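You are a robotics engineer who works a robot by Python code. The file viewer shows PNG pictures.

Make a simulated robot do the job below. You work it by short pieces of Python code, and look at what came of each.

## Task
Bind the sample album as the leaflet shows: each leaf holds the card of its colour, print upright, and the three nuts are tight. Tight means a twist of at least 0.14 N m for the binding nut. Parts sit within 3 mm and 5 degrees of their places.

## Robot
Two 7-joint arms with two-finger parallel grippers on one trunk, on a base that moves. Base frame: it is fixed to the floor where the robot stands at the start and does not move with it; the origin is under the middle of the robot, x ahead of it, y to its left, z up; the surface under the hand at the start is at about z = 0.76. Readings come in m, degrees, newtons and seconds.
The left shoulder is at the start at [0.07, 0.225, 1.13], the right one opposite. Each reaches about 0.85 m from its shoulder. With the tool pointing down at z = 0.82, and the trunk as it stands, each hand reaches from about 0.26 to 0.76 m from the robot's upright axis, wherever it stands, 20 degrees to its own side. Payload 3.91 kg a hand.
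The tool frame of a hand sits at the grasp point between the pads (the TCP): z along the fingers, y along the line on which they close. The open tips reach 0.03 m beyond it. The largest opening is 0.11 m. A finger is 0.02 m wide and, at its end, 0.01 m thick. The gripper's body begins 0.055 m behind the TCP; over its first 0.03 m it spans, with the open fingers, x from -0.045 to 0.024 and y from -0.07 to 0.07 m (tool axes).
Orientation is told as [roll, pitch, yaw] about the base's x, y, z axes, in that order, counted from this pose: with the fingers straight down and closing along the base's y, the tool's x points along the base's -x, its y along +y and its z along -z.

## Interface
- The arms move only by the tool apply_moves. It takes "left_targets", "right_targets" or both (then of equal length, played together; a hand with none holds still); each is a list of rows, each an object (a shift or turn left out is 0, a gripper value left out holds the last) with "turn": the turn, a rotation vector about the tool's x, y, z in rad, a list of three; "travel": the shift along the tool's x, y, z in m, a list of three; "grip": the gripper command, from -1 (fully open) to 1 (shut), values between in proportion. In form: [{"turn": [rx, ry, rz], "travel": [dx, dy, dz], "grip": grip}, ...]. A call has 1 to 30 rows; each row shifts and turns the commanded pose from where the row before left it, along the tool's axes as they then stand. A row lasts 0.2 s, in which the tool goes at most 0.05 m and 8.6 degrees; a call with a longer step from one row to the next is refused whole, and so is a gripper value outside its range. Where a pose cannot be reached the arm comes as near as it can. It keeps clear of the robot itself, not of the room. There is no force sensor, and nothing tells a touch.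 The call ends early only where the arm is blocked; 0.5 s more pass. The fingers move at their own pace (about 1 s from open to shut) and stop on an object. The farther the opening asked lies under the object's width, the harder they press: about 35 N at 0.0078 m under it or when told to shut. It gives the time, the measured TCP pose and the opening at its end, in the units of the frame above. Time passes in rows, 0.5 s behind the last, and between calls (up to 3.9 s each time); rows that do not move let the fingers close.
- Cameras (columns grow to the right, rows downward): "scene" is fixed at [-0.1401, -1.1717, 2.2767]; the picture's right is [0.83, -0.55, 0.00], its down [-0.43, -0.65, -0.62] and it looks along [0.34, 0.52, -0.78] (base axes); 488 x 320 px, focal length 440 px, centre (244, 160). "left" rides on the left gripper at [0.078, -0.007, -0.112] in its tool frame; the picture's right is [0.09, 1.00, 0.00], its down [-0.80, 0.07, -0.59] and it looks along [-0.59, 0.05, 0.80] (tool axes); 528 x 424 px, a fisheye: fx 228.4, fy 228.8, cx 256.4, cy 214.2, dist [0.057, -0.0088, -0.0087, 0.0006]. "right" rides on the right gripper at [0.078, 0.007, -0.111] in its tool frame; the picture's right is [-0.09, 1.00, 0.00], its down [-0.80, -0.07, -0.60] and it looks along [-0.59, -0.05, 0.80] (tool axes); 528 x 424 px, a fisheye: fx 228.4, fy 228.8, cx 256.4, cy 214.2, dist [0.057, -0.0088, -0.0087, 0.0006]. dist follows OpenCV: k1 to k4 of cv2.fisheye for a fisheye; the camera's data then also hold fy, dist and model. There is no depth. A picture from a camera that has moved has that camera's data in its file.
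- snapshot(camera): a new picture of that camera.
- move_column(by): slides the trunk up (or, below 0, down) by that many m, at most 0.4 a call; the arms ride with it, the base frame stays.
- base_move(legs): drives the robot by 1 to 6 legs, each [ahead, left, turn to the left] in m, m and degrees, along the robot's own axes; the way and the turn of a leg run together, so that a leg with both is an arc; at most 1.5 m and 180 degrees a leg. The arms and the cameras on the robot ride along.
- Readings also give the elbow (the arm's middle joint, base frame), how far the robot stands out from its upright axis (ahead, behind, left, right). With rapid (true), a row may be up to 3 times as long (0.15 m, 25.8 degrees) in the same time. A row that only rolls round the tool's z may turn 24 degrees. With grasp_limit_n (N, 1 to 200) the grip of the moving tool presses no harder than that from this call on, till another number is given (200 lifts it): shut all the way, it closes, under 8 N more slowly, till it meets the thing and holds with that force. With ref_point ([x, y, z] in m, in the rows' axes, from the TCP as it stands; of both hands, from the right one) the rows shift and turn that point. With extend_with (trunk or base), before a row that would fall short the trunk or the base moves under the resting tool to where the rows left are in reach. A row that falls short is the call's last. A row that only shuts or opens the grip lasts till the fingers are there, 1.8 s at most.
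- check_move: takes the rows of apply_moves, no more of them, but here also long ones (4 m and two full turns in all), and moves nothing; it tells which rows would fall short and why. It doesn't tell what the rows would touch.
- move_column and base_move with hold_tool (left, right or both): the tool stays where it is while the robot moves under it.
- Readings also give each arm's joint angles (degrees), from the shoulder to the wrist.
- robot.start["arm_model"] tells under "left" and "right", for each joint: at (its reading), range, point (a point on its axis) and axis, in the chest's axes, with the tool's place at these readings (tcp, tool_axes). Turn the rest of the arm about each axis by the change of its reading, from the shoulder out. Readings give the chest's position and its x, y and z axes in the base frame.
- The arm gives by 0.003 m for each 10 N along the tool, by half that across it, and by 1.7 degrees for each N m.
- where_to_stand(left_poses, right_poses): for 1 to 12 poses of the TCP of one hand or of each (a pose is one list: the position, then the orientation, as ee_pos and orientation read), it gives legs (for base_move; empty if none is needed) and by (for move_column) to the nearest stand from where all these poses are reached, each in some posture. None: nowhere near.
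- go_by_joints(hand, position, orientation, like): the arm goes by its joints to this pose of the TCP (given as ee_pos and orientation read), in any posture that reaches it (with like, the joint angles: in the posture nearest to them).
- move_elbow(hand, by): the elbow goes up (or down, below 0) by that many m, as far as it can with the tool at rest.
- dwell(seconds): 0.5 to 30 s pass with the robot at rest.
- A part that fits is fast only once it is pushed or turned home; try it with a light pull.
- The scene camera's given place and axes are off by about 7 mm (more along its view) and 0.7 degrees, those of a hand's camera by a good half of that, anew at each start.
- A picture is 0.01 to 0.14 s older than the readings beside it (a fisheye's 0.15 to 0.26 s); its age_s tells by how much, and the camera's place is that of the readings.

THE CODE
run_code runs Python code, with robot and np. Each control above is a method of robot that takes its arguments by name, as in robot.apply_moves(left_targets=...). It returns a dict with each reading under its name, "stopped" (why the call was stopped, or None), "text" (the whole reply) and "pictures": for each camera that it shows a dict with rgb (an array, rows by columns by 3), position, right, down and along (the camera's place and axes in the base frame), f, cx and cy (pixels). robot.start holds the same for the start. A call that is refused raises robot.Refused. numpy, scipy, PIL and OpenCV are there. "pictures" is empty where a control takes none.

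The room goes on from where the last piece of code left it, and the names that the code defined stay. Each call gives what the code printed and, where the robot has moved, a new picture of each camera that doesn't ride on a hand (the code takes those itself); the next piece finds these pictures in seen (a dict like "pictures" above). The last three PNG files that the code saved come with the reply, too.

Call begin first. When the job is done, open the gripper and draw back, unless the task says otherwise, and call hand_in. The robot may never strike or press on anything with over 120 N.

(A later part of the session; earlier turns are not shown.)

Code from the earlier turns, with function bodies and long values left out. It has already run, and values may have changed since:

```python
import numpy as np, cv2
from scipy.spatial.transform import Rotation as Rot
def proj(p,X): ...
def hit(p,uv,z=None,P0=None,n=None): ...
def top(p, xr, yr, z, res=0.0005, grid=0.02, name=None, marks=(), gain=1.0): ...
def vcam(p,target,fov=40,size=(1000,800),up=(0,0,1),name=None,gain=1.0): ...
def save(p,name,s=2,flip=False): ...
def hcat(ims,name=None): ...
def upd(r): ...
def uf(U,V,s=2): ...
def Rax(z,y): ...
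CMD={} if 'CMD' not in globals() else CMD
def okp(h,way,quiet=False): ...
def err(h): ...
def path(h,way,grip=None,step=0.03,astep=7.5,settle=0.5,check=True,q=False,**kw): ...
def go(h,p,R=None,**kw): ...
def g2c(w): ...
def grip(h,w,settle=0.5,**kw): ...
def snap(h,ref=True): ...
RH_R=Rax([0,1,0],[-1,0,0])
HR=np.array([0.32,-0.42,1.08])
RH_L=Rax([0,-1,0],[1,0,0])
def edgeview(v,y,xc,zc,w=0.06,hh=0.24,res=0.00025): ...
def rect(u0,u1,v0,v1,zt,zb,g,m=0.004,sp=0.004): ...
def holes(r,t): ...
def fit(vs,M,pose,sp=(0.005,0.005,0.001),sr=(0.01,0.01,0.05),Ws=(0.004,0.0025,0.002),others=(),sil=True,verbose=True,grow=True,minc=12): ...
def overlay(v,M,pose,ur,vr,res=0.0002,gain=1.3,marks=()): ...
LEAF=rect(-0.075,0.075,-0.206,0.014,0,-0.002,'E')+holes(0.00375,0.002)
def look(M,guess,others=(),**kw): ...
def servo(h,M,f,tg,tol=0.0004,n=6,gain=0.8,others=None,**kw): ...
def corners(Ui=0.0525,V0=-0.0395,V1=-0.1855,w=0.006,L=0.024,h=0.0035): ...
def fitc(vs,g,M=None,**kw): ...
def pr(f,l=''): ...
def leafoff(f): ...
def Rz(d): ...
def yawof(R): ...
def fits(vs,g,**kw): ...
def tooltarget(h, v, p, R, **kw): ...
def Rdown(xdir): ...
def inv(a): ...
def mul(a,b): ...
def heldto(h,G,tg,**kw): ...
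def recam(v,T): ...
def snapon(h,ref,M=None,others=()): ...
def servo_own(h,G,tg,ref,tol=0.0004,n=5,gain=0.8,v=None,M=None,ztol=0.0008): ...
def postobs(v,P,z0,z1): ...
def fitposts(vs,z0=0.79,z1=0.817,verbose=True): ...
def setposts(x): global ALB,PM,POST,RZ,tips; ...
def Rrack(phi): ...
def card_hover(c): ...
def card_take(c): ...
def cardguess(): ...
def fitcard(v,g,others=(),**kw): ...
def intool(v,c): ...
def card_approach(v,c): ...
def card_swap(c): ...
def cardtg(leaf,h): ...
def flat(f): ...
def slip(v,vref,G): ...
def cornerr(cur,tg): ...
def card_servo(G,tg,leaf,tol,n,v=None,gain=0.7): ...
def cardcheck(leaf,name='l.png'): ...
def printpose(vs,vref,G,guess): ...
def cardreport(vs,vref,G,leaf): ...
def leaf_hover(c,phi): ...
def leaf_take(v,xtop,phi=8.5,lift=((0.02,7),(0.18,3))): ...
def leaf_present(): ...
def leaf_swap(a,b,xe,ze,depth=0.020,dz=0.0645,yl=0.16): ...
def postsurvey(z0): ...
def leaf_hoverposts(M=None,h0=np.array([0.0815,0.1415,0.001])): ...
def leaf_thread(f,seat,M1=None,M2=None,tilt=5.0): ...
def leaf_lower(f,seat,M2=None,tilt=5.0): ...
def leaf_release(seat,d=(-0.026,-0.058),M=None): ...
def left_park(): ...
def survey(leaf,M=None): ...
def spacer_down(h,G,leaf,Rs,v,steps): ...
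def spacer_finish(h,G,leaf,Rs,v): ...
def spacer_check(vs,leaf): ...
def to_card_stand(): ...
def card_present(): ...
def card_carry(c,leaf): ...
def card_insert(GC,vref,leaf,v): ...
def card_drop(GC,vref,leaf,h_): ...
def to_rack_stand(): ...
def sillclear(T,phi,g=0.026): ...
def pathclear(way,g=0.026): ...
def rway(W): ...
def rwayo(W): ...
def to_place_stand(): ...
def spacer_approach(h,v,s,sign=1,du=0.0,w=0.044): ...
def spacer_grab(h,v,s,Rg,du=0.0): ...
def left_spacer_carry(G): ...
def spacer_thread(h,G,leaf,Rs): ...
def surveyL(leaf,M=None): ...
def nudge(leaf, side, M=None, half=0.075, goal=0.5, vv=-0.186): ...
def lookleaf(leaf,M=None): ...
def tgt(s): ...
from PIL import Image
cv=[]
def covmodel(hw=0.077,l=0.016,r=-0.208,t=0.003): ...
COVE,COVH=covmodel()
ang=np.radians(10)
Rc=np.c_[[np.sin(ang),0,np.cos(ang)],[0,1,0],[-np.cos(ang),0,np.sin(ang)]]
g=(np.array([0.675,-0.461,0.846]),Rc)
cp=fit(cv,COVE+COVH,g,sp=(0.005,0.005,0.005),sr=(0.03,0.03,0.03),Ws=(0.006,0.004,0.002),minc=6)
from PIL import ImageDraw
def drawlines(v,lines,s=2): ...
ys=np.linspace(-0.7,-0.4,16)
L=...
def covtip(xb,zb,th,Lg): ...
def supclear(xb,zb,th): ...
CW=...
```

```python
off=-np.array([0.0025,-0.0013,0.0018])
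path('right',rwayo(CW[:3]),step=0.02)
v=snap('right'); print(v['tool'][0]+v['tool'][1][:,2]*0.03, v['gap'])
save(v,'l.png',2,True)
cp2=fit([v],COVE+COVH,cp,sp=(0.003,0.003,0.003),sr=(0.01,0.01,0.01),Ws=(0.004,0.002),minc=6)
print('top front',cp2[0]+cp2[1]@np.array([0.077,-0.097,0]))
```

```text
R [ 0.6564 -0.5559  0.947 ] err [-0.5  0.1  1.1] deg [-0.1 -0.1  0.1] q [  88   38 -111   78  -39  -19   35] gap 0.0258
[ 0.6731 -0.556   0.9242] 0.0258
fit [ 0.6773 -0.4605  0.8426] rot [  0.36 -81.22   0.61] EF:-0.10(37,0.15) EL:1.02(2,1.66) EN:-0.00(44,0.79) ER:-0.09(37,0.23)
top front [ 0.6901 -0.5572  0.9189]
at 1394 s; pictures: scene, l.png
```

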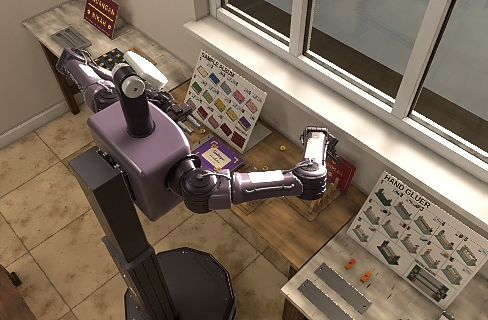

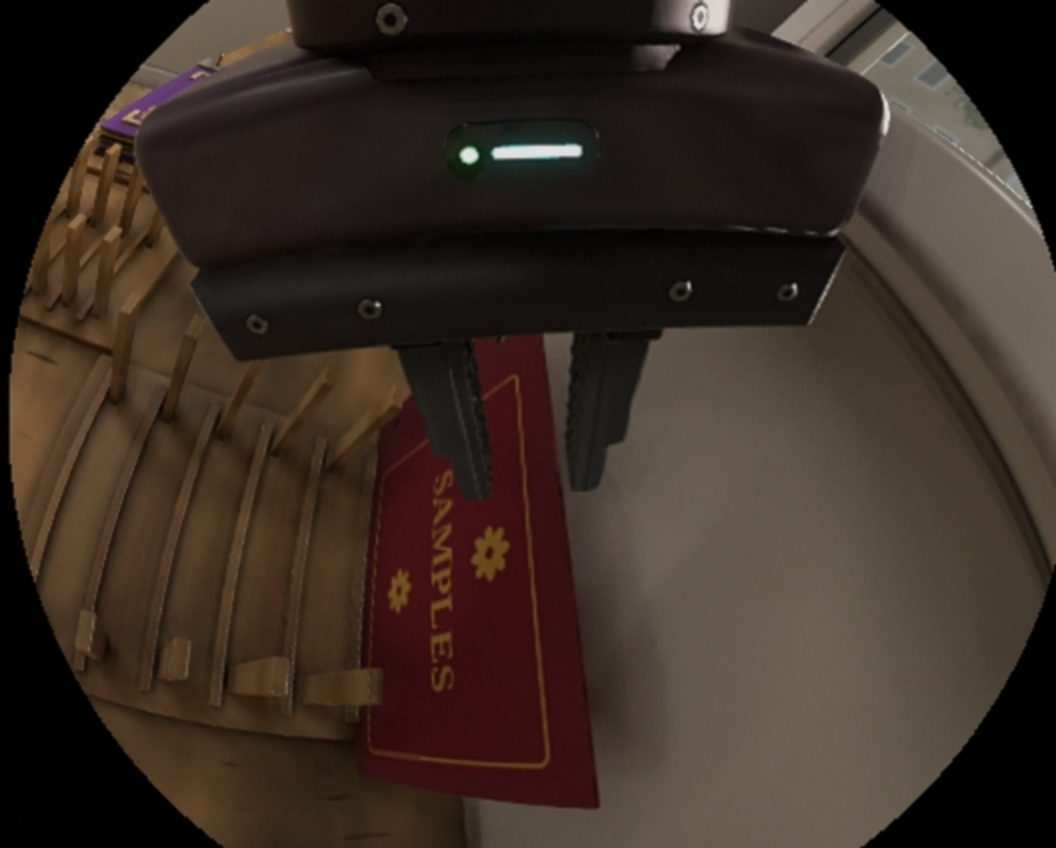

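```python
off=np.array([0.0005,0,-0.001])
path('right',rwayo([(0.6775,0.9255,-36),(0.689,0.9065,-36)]),step=0.008)
v=snap('right'); print(v['tool'][0]+v['tool'][1][:,2]*0.03); save(v,'l.png',1.6,True)
path('right',rwayo([(0.680,0.902,-33),(0.668,0.899,-27)]),step=0.005,astep=2.5)
v=snap('right'); print(v['tool'][0]+v['tool'][1][:,2]*0.03); save(v,'r.png',1.6,True)
```

```text
R [ 0.6719 -0.5572  0.9298] err [-0.6 -1.   1. ] deg [-0.1 -0.1  0.2] q [  86   35 -112   72  -36  -17   34] gap 0.0258
[ 0.6884 -0.5582  0.907 ]
R [ 0.6549 -0.5571  0.9247] err [ 1.4 -1.7  0.7] deg [ 0.1  0.1 -0. ] q [  87   33 -111   68  -46  -10   35] gap 0.0258
[ 0.6687 -0.5591  0.8988]
at 1397 s; pictures: scene, l.png, r.png
```

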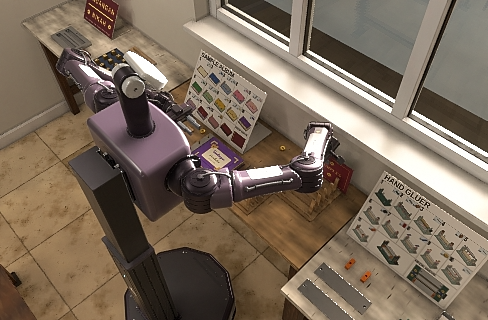

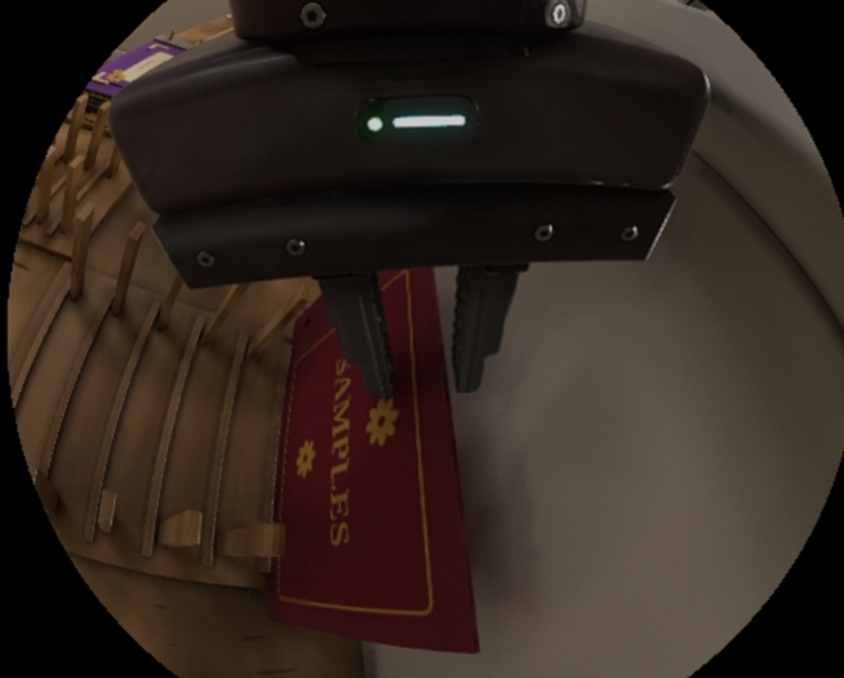

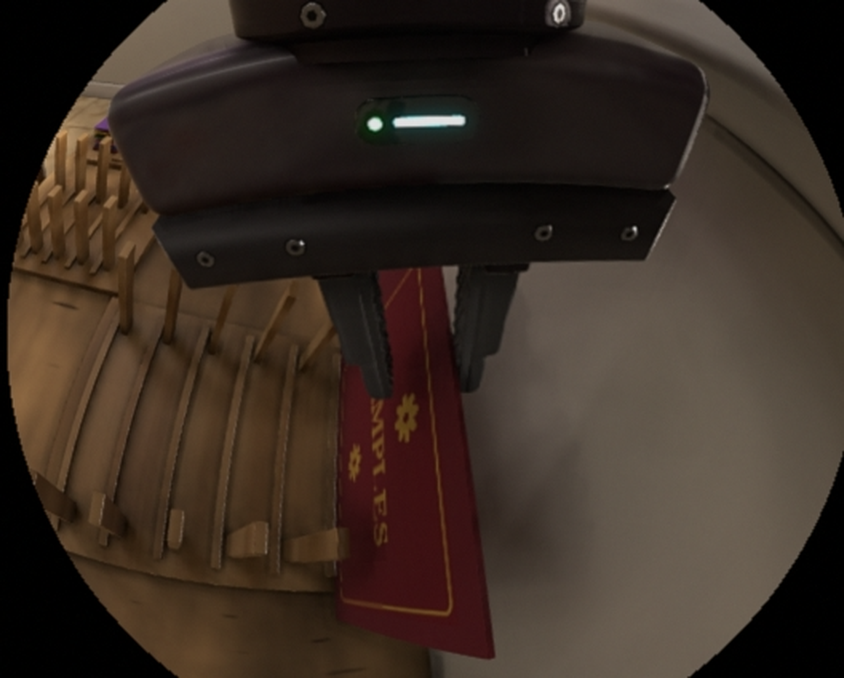

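```python
W=[(0.668,0.899,-27),(0.656,0.895,-19),(0.648,0.888,-12),(0.648,0.880,-9.5)]
pathclear(W,0.026)
path('right',rwayo(W[1:]),step=0.005,astep=2.5)
v=snap('right'); print(v['tool'][0]+v['tool'][1][:,2]*0.03); save(v,'l.png',2,True)
top(v,(0.60,0.70),(-0.70,-0.50),0.922,0.0002,0.01,'r.png',gain=1.6)
```

```text
(0.656, 0.895, -19) clear mm 16.1
(0.648, 0.888, -12) clear mm 16.0
(0.648, 0.88, -9.5) clear mm 17.0
R [ 0.6435 -0.5571  0.9086] err [ 1.2 -2.3  0.5] deg [-0.1 -0.1  0.3] q [  86   19 -112   44  -61    9   29] gap 0.0259
[ 0.6484 -0.5595  0.8806]
at 1401 s; pictures: scene, l.png, r.png
```

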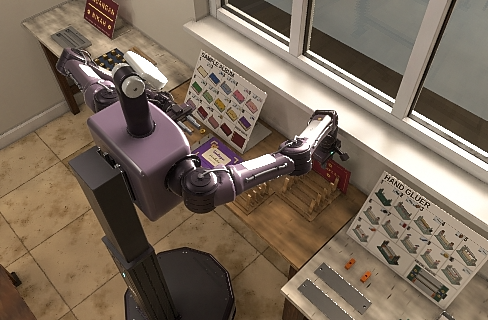

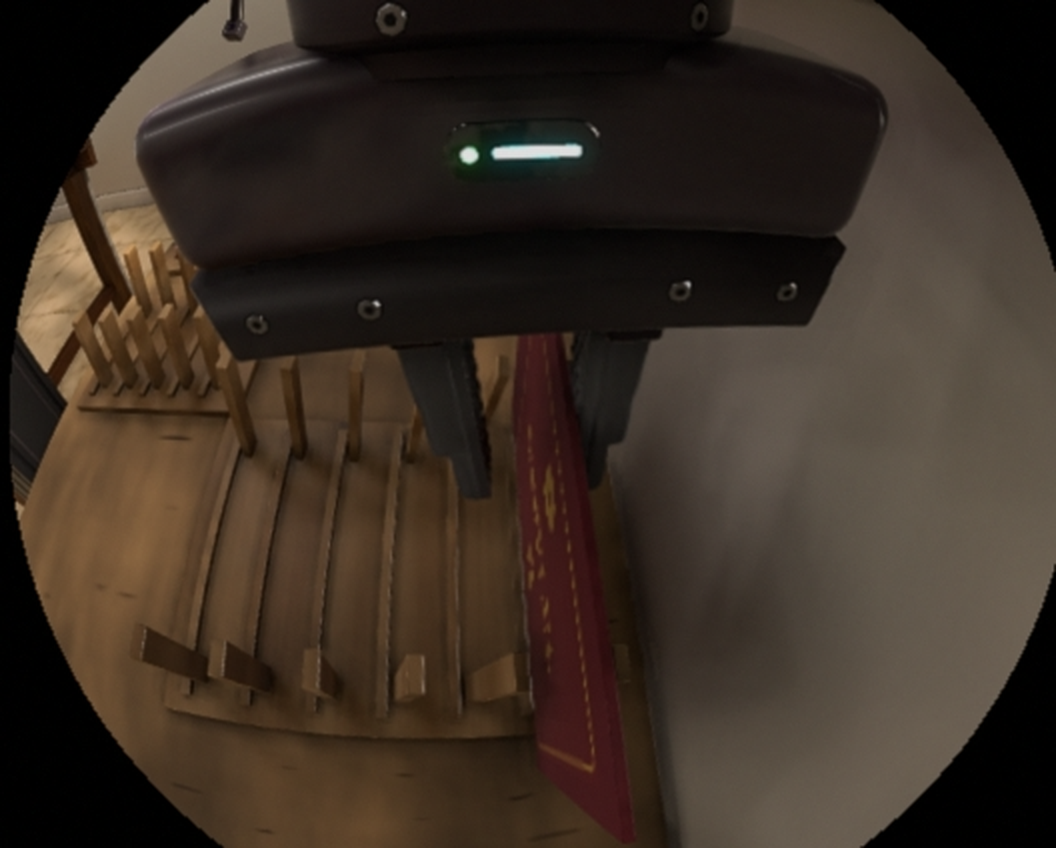

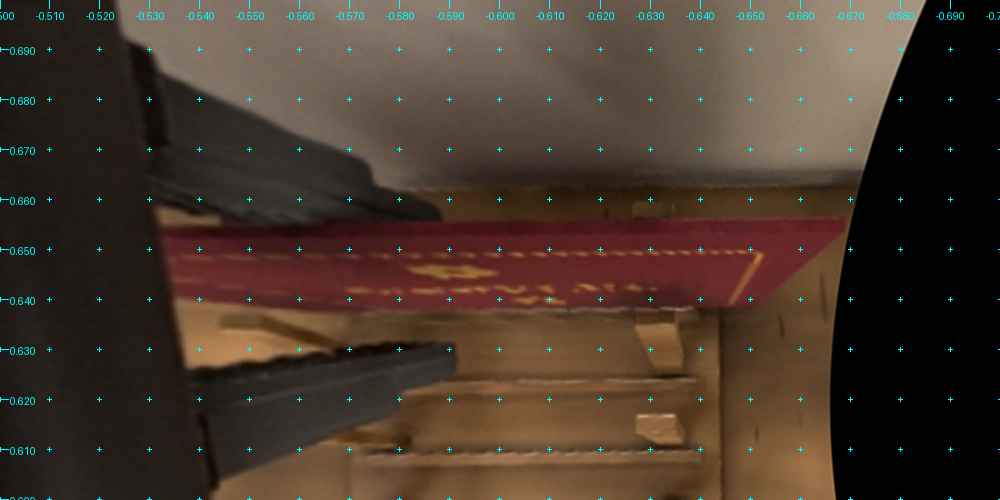

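```python
for nm,(a_,b_) in {'BR':(540,768),'TRf':(622,838),'TRr':(635,841)}.items():
    print(nm,hit(v,uf(a_,b_),P0=np.array([0,-0.6685,0]),n=(0,1.,0)))
for nm,(a_,b_) in {'supR_rear':(524,675),'supR_front':(511,675),'rear sup':(630,665)}.items():
    print(nm,hit(v,uf(a_,b_),z=0.856))
print(v['position'])
vcam(v,[0.66,-0.64,0.80],32,(1100,900),up=(1,0,0),name='r.png',gain=2.2)
```

```text
BR [ 0.665  -0.6685  0.7588]
TRf [ 0.6549 -0.6685  0.9188]
TRr [ 0.6561 -0.6685  0.9231]
supR_rear [ 0.6464 -0.6258  0.856 ]
supR_front [ 0.642  -0.6257  0.856 ]
rear sup [ 0.6846 -0.6254  0.856 ]
[ 0.6236 -0.64    1.0191]
at 1401 s; pictures: r.png
```

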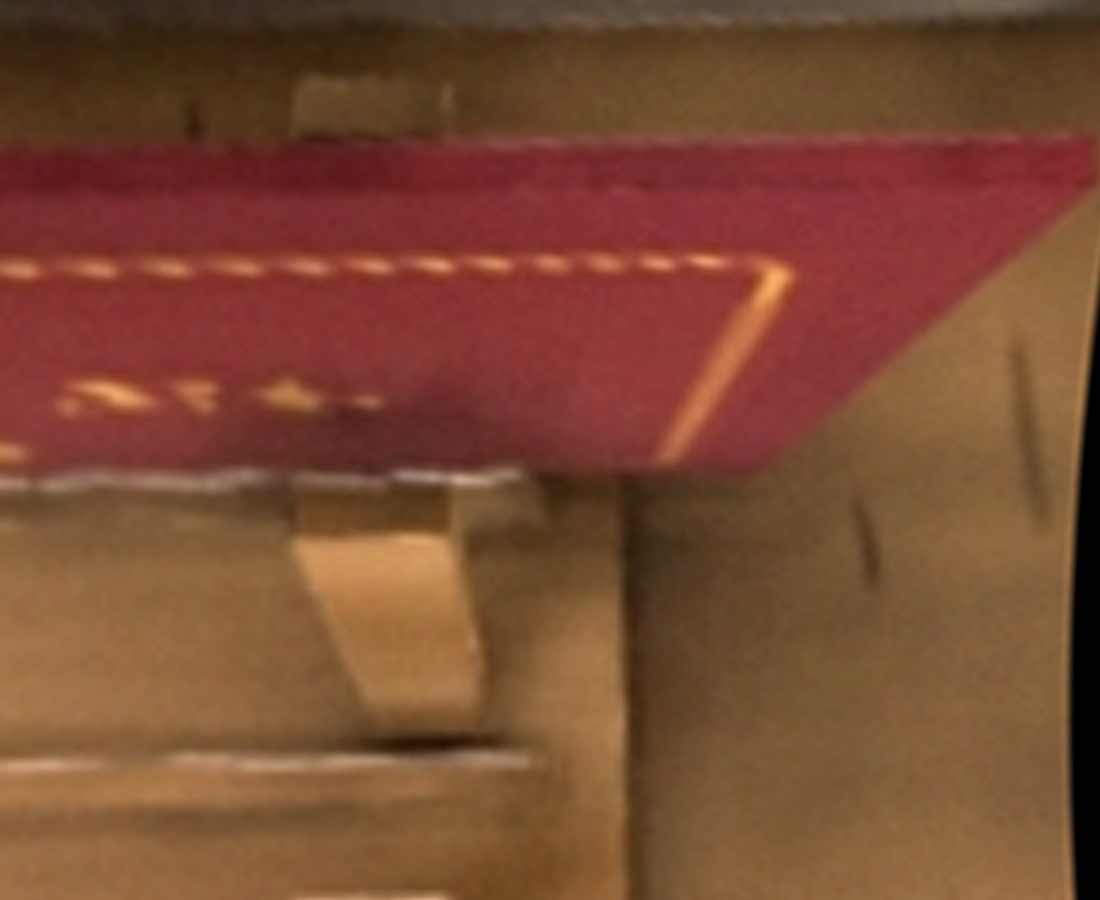

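```python
v1=snap('right'); i1=top(v1,(0.62,0.68),(-0.70,-0.52),0.922,0.0002,0.01,'r.png',gain=1.8); a1=Image.open('r.png').copy()
W=[(0.648,0.880,-9.5),(0.6545,0.880,-12.5)]; pathclear(W)
path('right',rwayo(W[1:]),step=0.003,astep=2)
v=snap('right'); print(v['tool'][0]+v['tool'][1][:,2]*0.03); top(v,(0.62,0.68),(-0.70,-0.52),0.922,0.0002,0.01,'r.png',gain=1.8); a2=Image.open('r.png').copy()
Image.fromarray(np.vstack([np.array(a1),np.array(a2)])).save('r.png')
```

```text
(0.6545, 0.88, -12.5) clear mm 17.0
R [ 0.6485 -0.5571  0.9083] err [ 0.5 -1.1  1.5] deg [-0.1 -0.2  0.2] q [  86   22 -112   48  -58    6   30] gap 0.026
[ 0.6547 -0.5586  0.8811]
at 1402 s; pictures: scene, r.png
```

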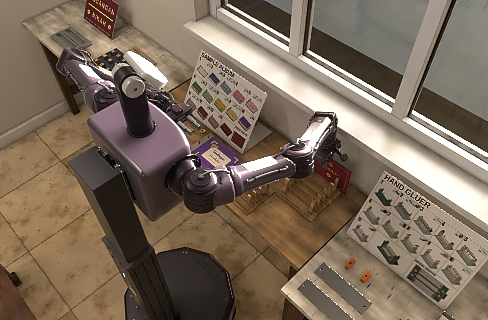

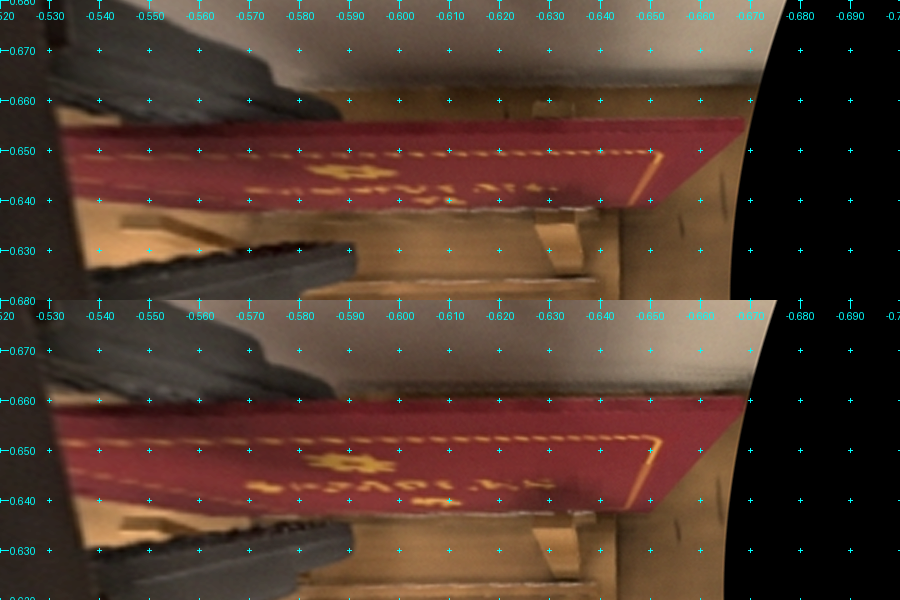

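```python
ims=[]
W=[(0.6545,0.880,-12.5),(0.661,0.880,-14.5),(0.668,0.880,-16)]; pathclear(W)
for w in W[1:]:
    path('right',rwayo([w]),step=0.003,astep=2)
    v=snap('right'); print(v['tool'][0]+v['tool'][1][:,2]*0.03); top(v,(0.625,0.685),(-0.70,-0.52),0.922,0.0002,0.01,'r.png',gain=1.8); ims.append(np.array(Image.open('r.png')))
Image.fromarray(np.vstack(ims)).save('r.png'); save(v,'l.png',2,True)
```

```text
(0.661, 0.88, -14.5) clear mm 20.7
(0.668, 0.88, -16) clear mm 19.1
R [ 0.654  -0.5571  0.908 ] err [ 2.1 -1.6  2.2] deg [-0.1  0.2  0.2] q [  86   22 -111   49  -57    4   30] gap 0.026
[ 0.6626 -0.5583  0.8815]
R [ 0.6602 -0.5571  0.9078] err [ 1.5 -2.7  0.9] deg [-0.1  0.1  0.2] q [  85   22 -111   49  -55    4   30] gap 0.026
[ 0.6688 -0.5597  0.8805]
at 1405 s; pictures: scene, r.png, l.png
```

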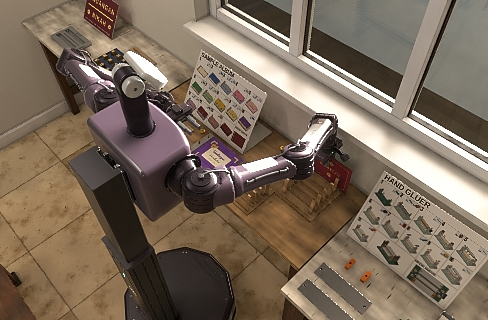

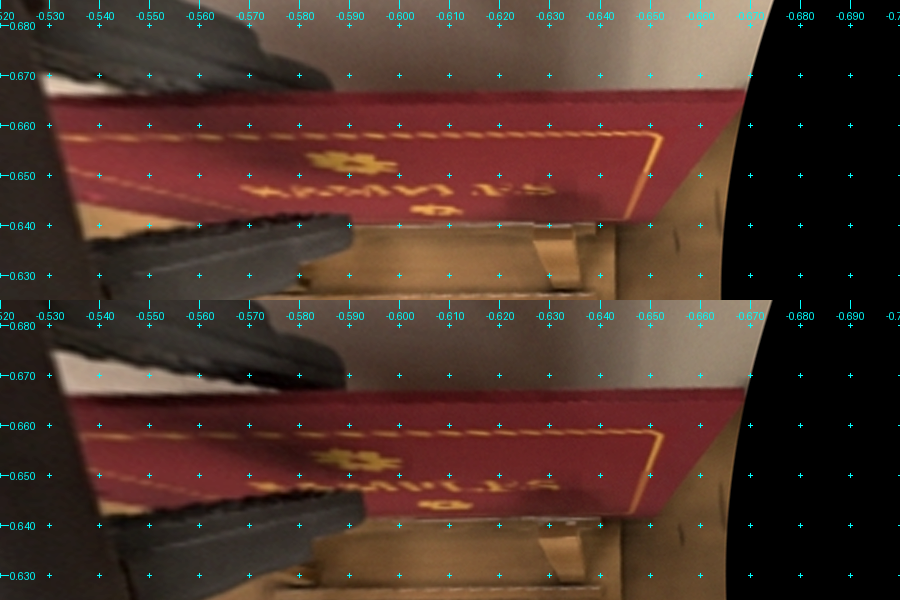

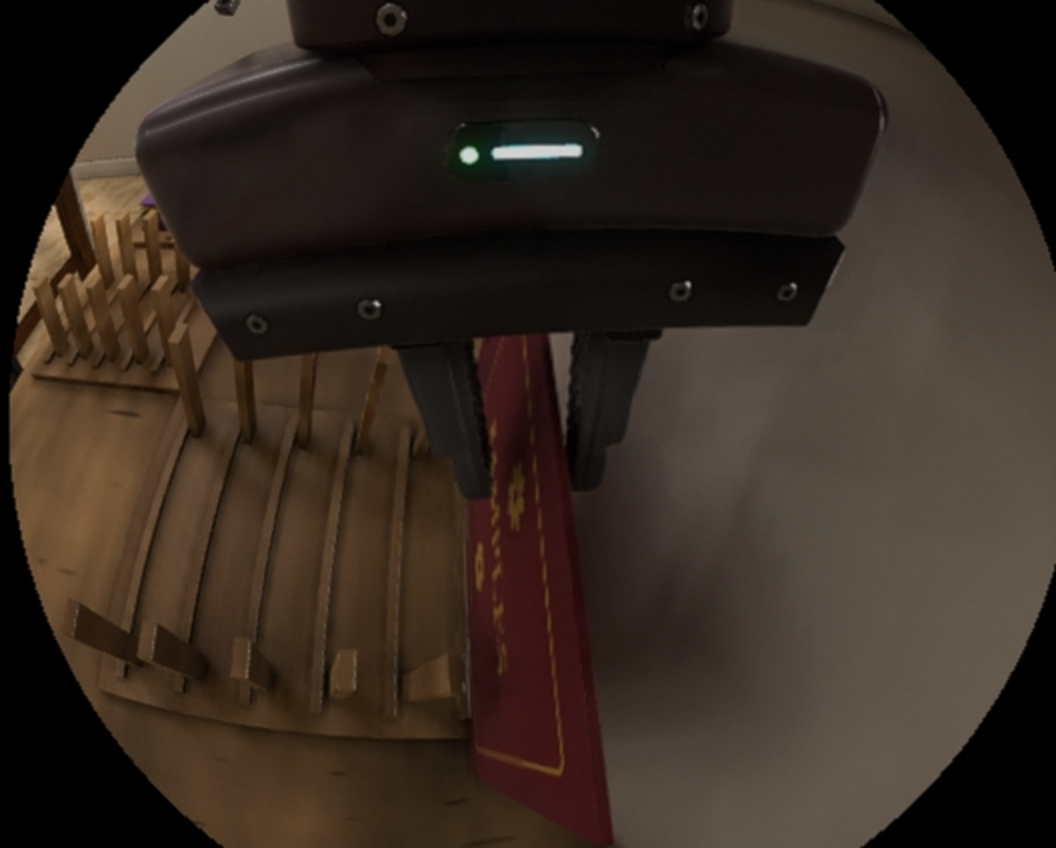

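```python
path('right',rwayo([(0.6705,0.880,-16)]),step=0.003,astep=2)
grip('right',0.0,grasp_limit_n=8); upd(robot.dwell(seconds=0.5))
ims=[]
def covlook(z=0.922):
    v=snap('right'); print(v['tool'][0]+v['tool'][1][:,2]*0.03,v['gap'],'err',np.round(err('right')[0],1),np.round(err('right')[1],2)); ims.append(np.array(vcam(v,[0.66,-0.64,0.80],36,(600,500),up=(1,0,0),gain=2.2)['rgb'])); return v
v=covlook()
path('right',rwayo([(0.6705,0.886,-16)]),step=0.002,astep=2); v=covlook()
hcat(ims,'r.png'); save(v,'l.png',2,True)
```

```text
R [ 0.6627 -0.5571  0.9078] err [ 0.8 -2.6  1.6] deg [-0.1  0.1  0.2] q [  85   21 -111   47  -55    4   30] gap 0.026
grip right 0.0 -> 0.0155 err [-0.4 -2.2  1.3] [0.4 0.6 0.2]
[ 0.6698 -0.5586  0.8808] 0.0155 err [-0.4 -2.3  1.3] [0.39 0.6  0.18]
R [ 0.6627 -0.5571  0.9138] err [-0.3 -2.8 -0.7] deg [0.2 0.4 0.1] q [  86   22 -111   48  -56    4   30] gap 0.0153
[ 0.6696 -0.5595  0.8853] 0.0153 err [-0.3 -2.8 -0.7] [0.2  0.4  0.08]
at 1409 s; pictures: scene, r.png, l.png
```

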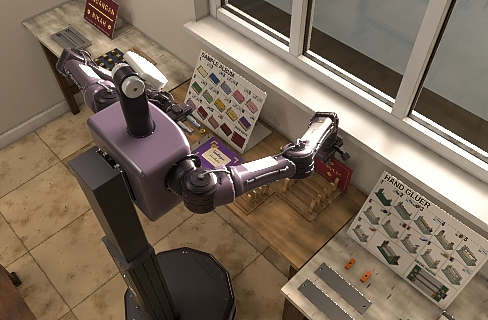

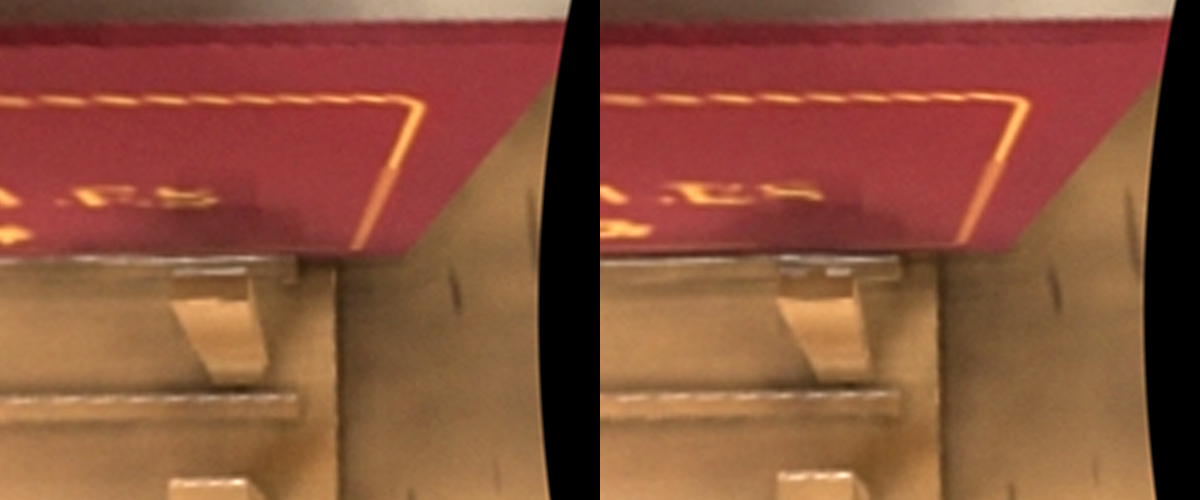

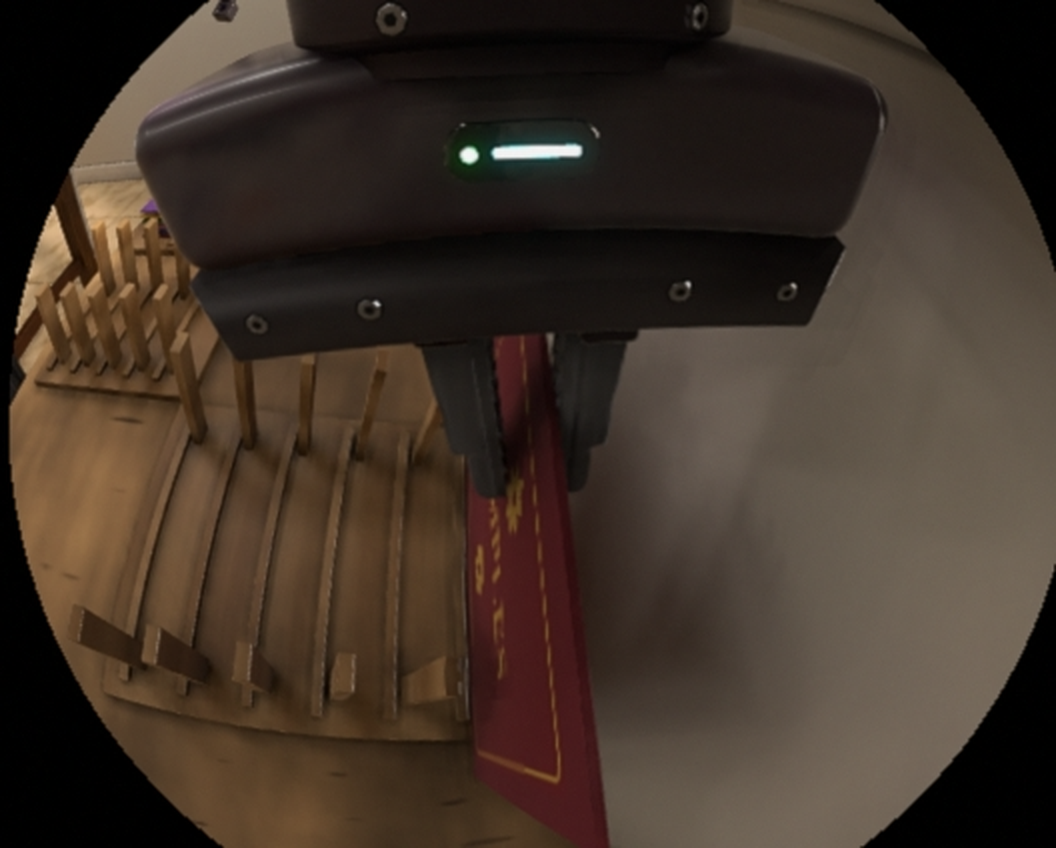

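```python
ims=[]
W=[(0.6705,0.886,-16),(0.668,0.891,-15.5),(0.658,0.893,-14.5),(0.648,0.895,-14)]; pathclear(W,0.015)
for w in W[1:]:
    path('right',rwayo([w]),step=0.002,astep=2); v=covlook()
    if np.abs(err('right')[1]).max()>1.2: break
hcat(ims,'r.png'); save(v,'l.png',2,True)
```

```text
(0.668, 0.891, -15.5) clear mm 15.9
(0.658, 0.893, -14.5) clear mm 14.2
(0.648, 0.895, -14) clear mm 13.6
R [ 0.6605 -0.5571  0.9189] err [-0.1 -2.4 -0. ] deg [-0.2  0.4  0.2] q [  87   22 -112   49  -56    5   31] gap 0.0139
[ 0.6676 -0.5585  0.8909] 0.0139 err [-0.1 -2.4 -0. ] [-0.2   0.4   0.18]
R [ 0.651  -0.5571  0.921 ] err [-0.5 -2.4  0.3] deg [-0.2  0.6  0.1] q [  87   23 -112   51  -58    5   32] gap 0.0089
[ 0.6566 -0.5596  0.8923] 0.0089 err [-0.5 -2.4  0.3] [-0.21  0.6   0.08]
R [ 0.6412 -0.5571  0.9231] err [-0.6 -3.   2.5] deg [-0.1  0.8  0.2] q [  88   25 -112   55  -59    4   32] gap 0.0047
[ 0.6468 -0.5599  0.8964] 0.0047 err [-0.6 -3.   2.5] [-0.11  0.8   0.18]
at 1415 s; pictures: scene, r.png, l.png
```

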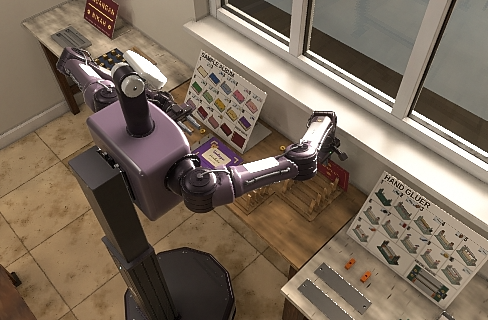

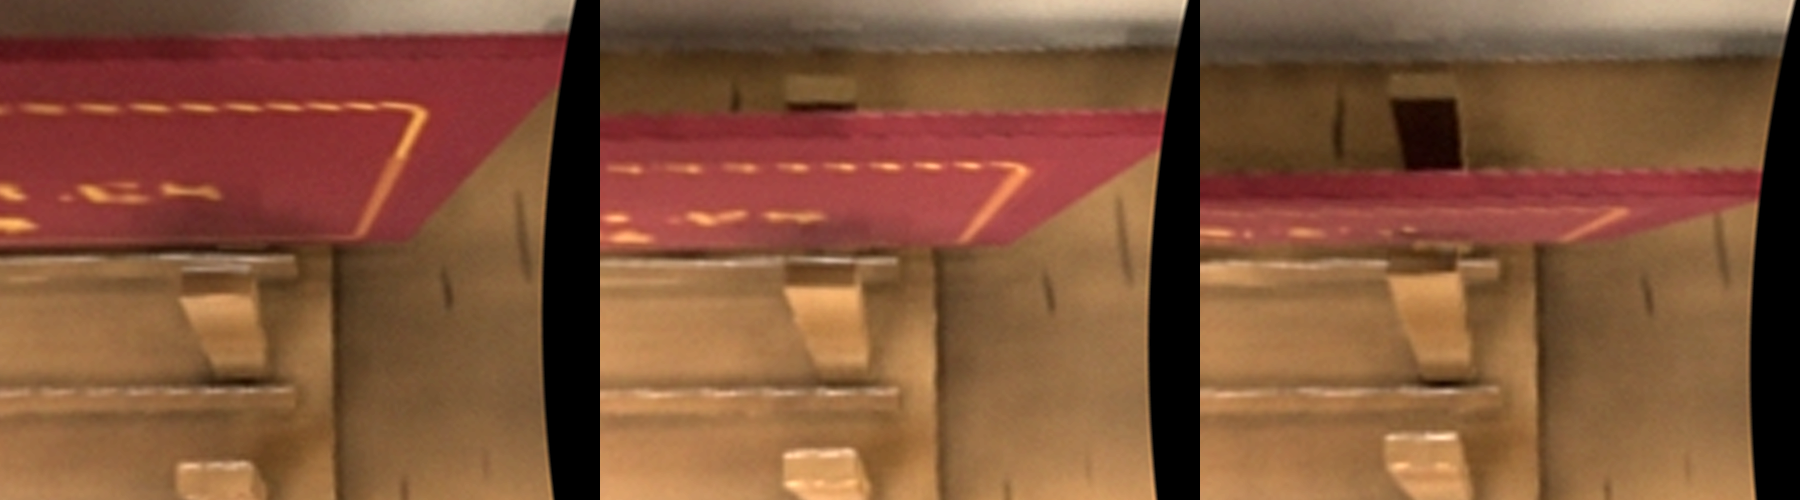

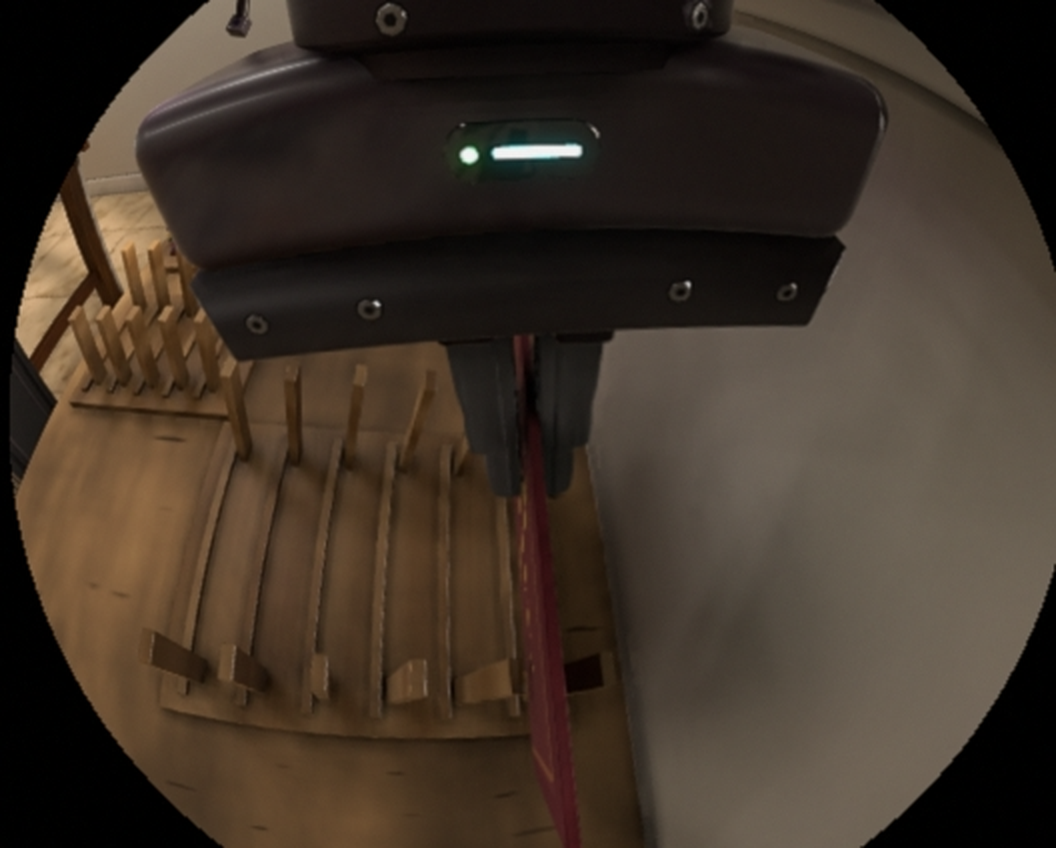

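```python
ims=[]
W=[(0.648,0.895,-14),(0.641,0.902,-14.5),(0.6355,0.918,-17),(0.630,0.942,-19.5),(0.623,0.978,-19.5),(0.59,1.01,-15),(0.52,1.05,-5)]; pathclear(W,0.003)
path('right',rwayo(W[1:2]),step=0.002,astep=2); v=covlook()
grip('right',0.0,grasp_limit_n=200); v=covlook()
assert 0.001<v['gap']<0.004
path('right',rwayo(W[2:4]),step=0.004,astep=2); v=covlook()
assert np.abs(err('right')[1]).max()<1.0
path('right',rwayo(W[4:5]),step=0.008,astep=2)
path('right',rwayo(W[5:]),step=0.015,astep=3)
v=snap('right'); hcat(ims,'r.png'); save(v,'l.png',2,True)
```

```text
(0.641, 0.902, -14.5) clear mm 14.0
(0.6355, 0.918, -17) clear mm 16.2
(0.63, 0.942, -19.5) clear mm 22.6
(0.623, 0.978, -19.5) clear mm 24.1
(0.59, 1.01, -15) clear mm 29.6
(0.52, 1.05, -5) clear mm 61.0
R [ 0.634  -0.5571  0.93  ] err [ 0.1 -3.6  2.3] deg [-0.3  0.4  0.2] q [  89   27 -111   59  -59    2   34] gap 0.0033
[ 0.6405 -0.5601  0.9033] 0.0033 err [ 0.1 -3.6  2.3] [-0.3   0.4   0.18]
grip right 0.0 -> 0.0021 err [ 0.  -2.7  1. ] [-0.3  0.4  0.2]
[ 0.6402 -0.5597  0.9026] 0.0021 err [ 0.  -2.7  1. ] [-0.3   0.4   0.18]
R [ 0.6205 -0.5571  0.9693] err [-0.  -2.7  1.2] deg [-0.   0.2  0.1] q [  93   36 -108   74  -59   -5   38] gap 0.0022
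[ 0.6297 -0.5598  0.9425] 0.0022 err [-0.  -2.7  1.2] [-0.    0.2   0.08]
R [ 0.6135 -0.5571  1.0053] err [-0.3 -0.9  1. ] deg [-0.   0.2  0.1] q [  98   37 -110   78  -62   -3   41] gap 0.0022
R [ 0.5179 -0.557   1.0789] err [-0.2 -1.   1.1] deg [-0.3 -0.2  0.1] q [ 118   39 -120   93  -74   16   51] gap 0.0022
at 1427 s; pictures: scene, r.png, l.png
```

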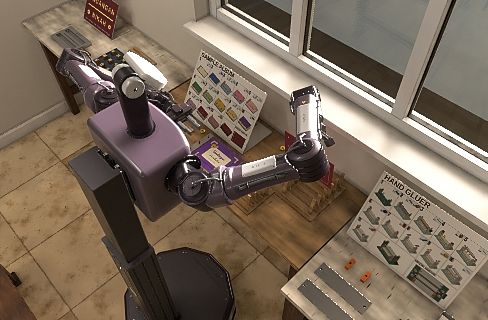

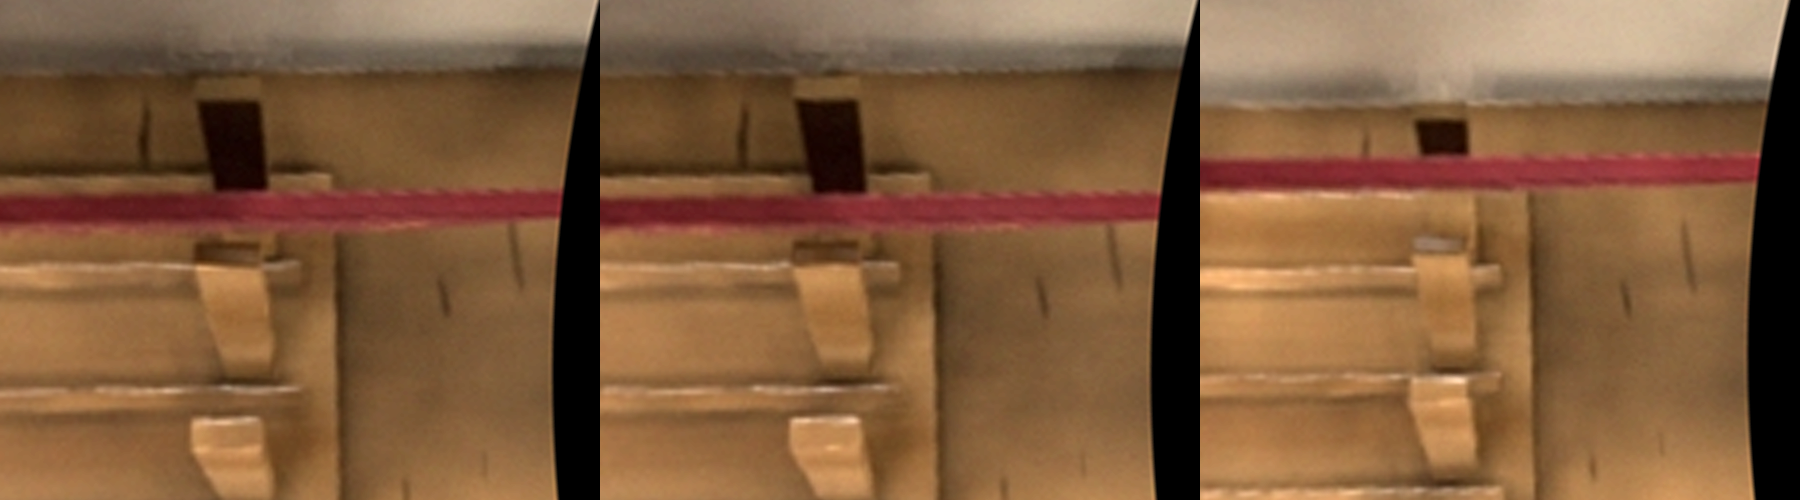

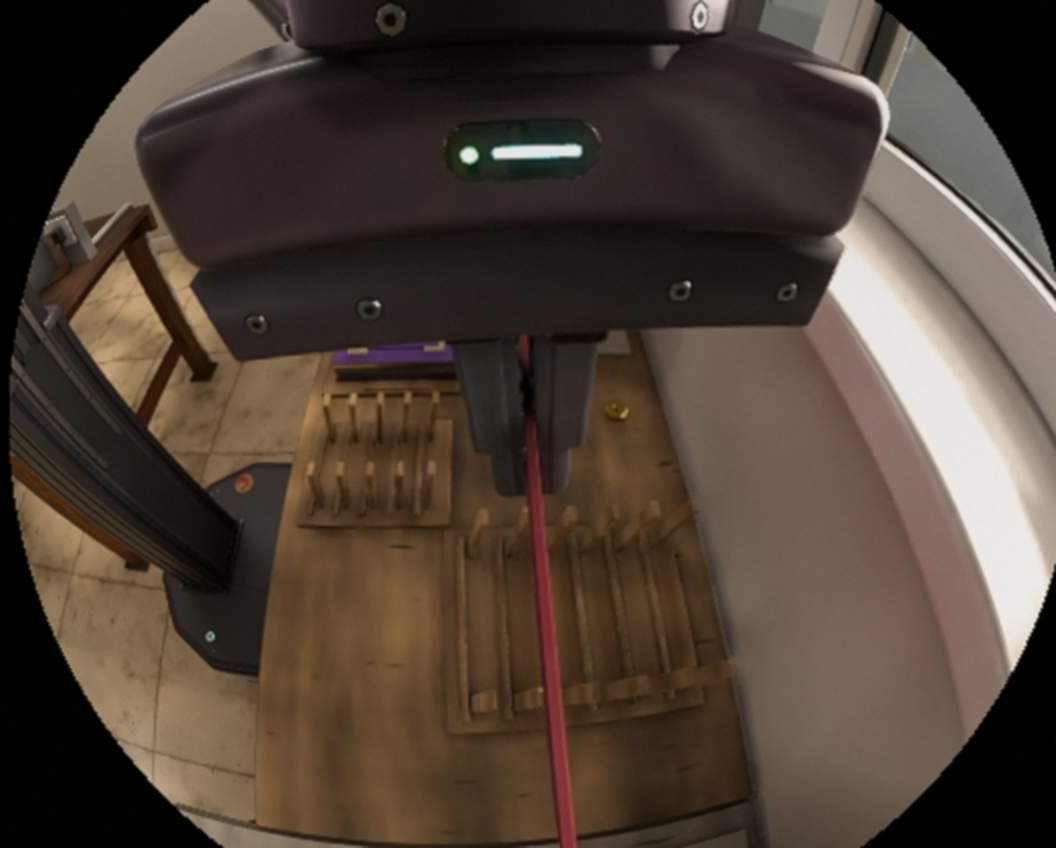

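```python
path('right',[([0.44,-0.54,1.12],Rrack(0)),([0.40,-0.48,1.11],Rax([0,0.7,-0.7],[-1,0,0])),(HR,RH_R)])
go('left',[0.25,-0.19,1.05],RH_L,grip=g2c(0.03))
a0=snap('left',False); b=snap('right',False); save(a0,'r.png',2,True)
# cover frame: u toward its top edge (-y), v toward the holes (+z), face normal -x
Rg=np.c_[[0,-1,0],[0,0,1],[-1,0,0]]
g=(b['tool'][0]+[-0.0015,0.141-0.077,0.098],Rg)
cp=fit([a0],COVE+COVH,g,others=[(CMD['right'],0.002)],sp=(0.002,0.005,0.005),sr=(0.03,0.02,0.02),Ws=(0.008,0.005,0.003,0.002),minc=6)
overlay(a0,COVE+COVH,cp,(-0.09,0.09),(-0.225,0.03),res=0.00025,gain=1.3).save('l.png'); print(cp[0]-b['tool'][0],np.degrees(Rot.from_matrix(cp[1]@Rg.T).as_rotvec()))
```

```text
R [ 0.32 -0.42  1.08] err [ 0.6 -3.1  1.1] deg [-0.2 -0.  -0.2] q [  83   79 -124  124    9   46   56] gap 0.0022
L [ 0.25 -0.19  1.05] err [-1.1  0.1  0.2] deg [0.  0.  0.2] q [  77   93 -126  128   -2   54   39] gap 0.0297
fit [ 0.3175 -0.3581  1.1797] rot [ 69.41 -69.78 -69.26] EF:-0.03(26,0.22) EN:-0.01(34,0.19) ER:0.00(37,0.11)
[-0.0015  0.0641  0.0986] [-0.0485 -0.3868 -0.2611]
at 1433 s; pictures: scene, r.png, l.png
```

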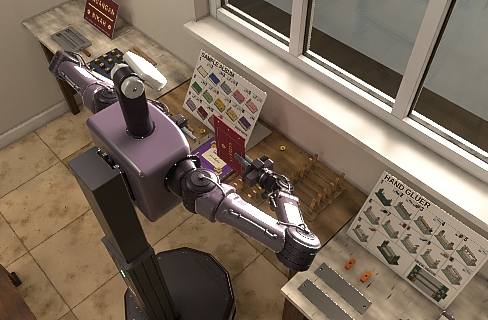

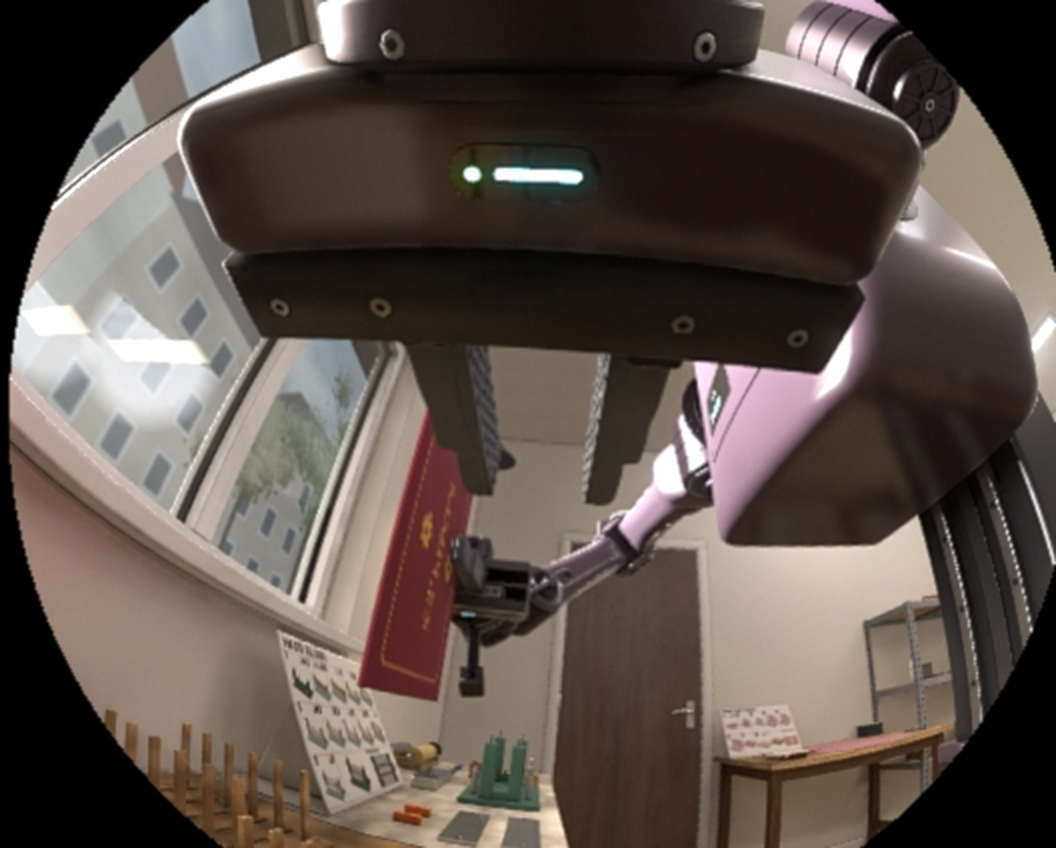

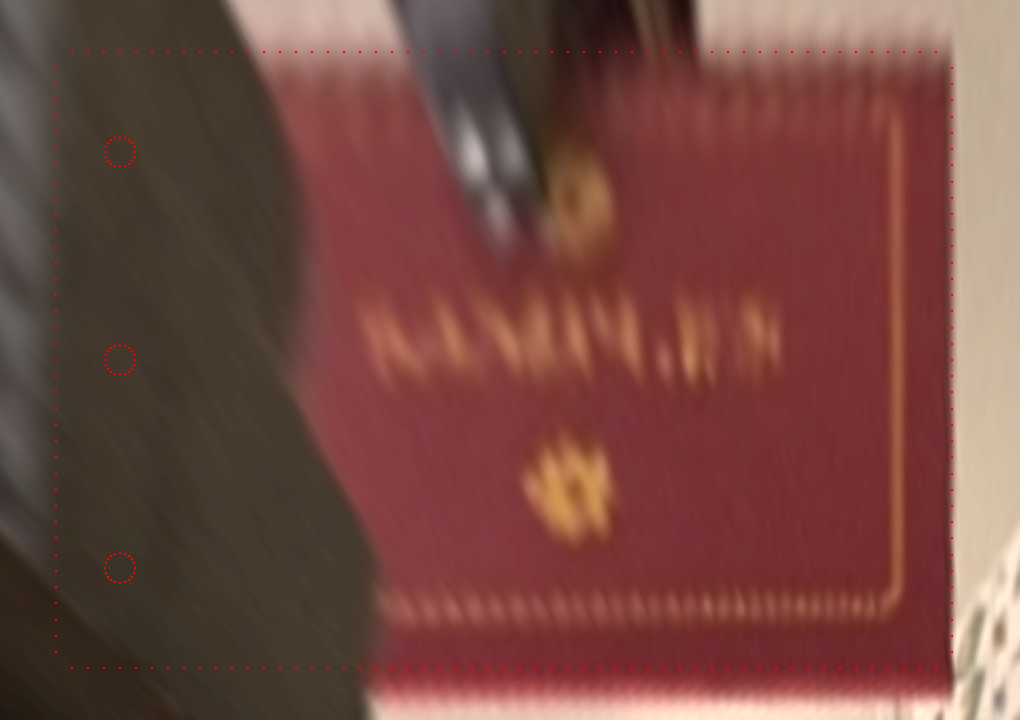

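```python
go('left',[0.319,-0.22,1.037],RH_L,grip=g2c(0.03))
a=snap('left',False); b=snap('right',False); print(a['tool'][0],b['tool'][0],np.degrees(Rot.from_matrix(b['tool'][1]@RH_R.T).as_rotvec()))
ye=b['tool'][0][1]+0.141
hcat([edgeview(a,ye,0.32,1.03,hh=0.16,res=0.0002),edgeview(b,ye-0.154,0.32,1.03,hh=0.16,res=0.0002)],'l.png')
```

```text
L [ 0.319 -0.22   1.037] err [-0.8 -1.4 -0.1] deg [0.2 0.1 0.1] q [  75   77 -122  118   11   50   51] gap 0.0297
[ 0.3188 -0.2218  1.037 ] [ 0.3193 -0.4222  1.0813] [-0.1836  0.0002 -0.1537]
at 1435 s; pictures: scene, l.png
```

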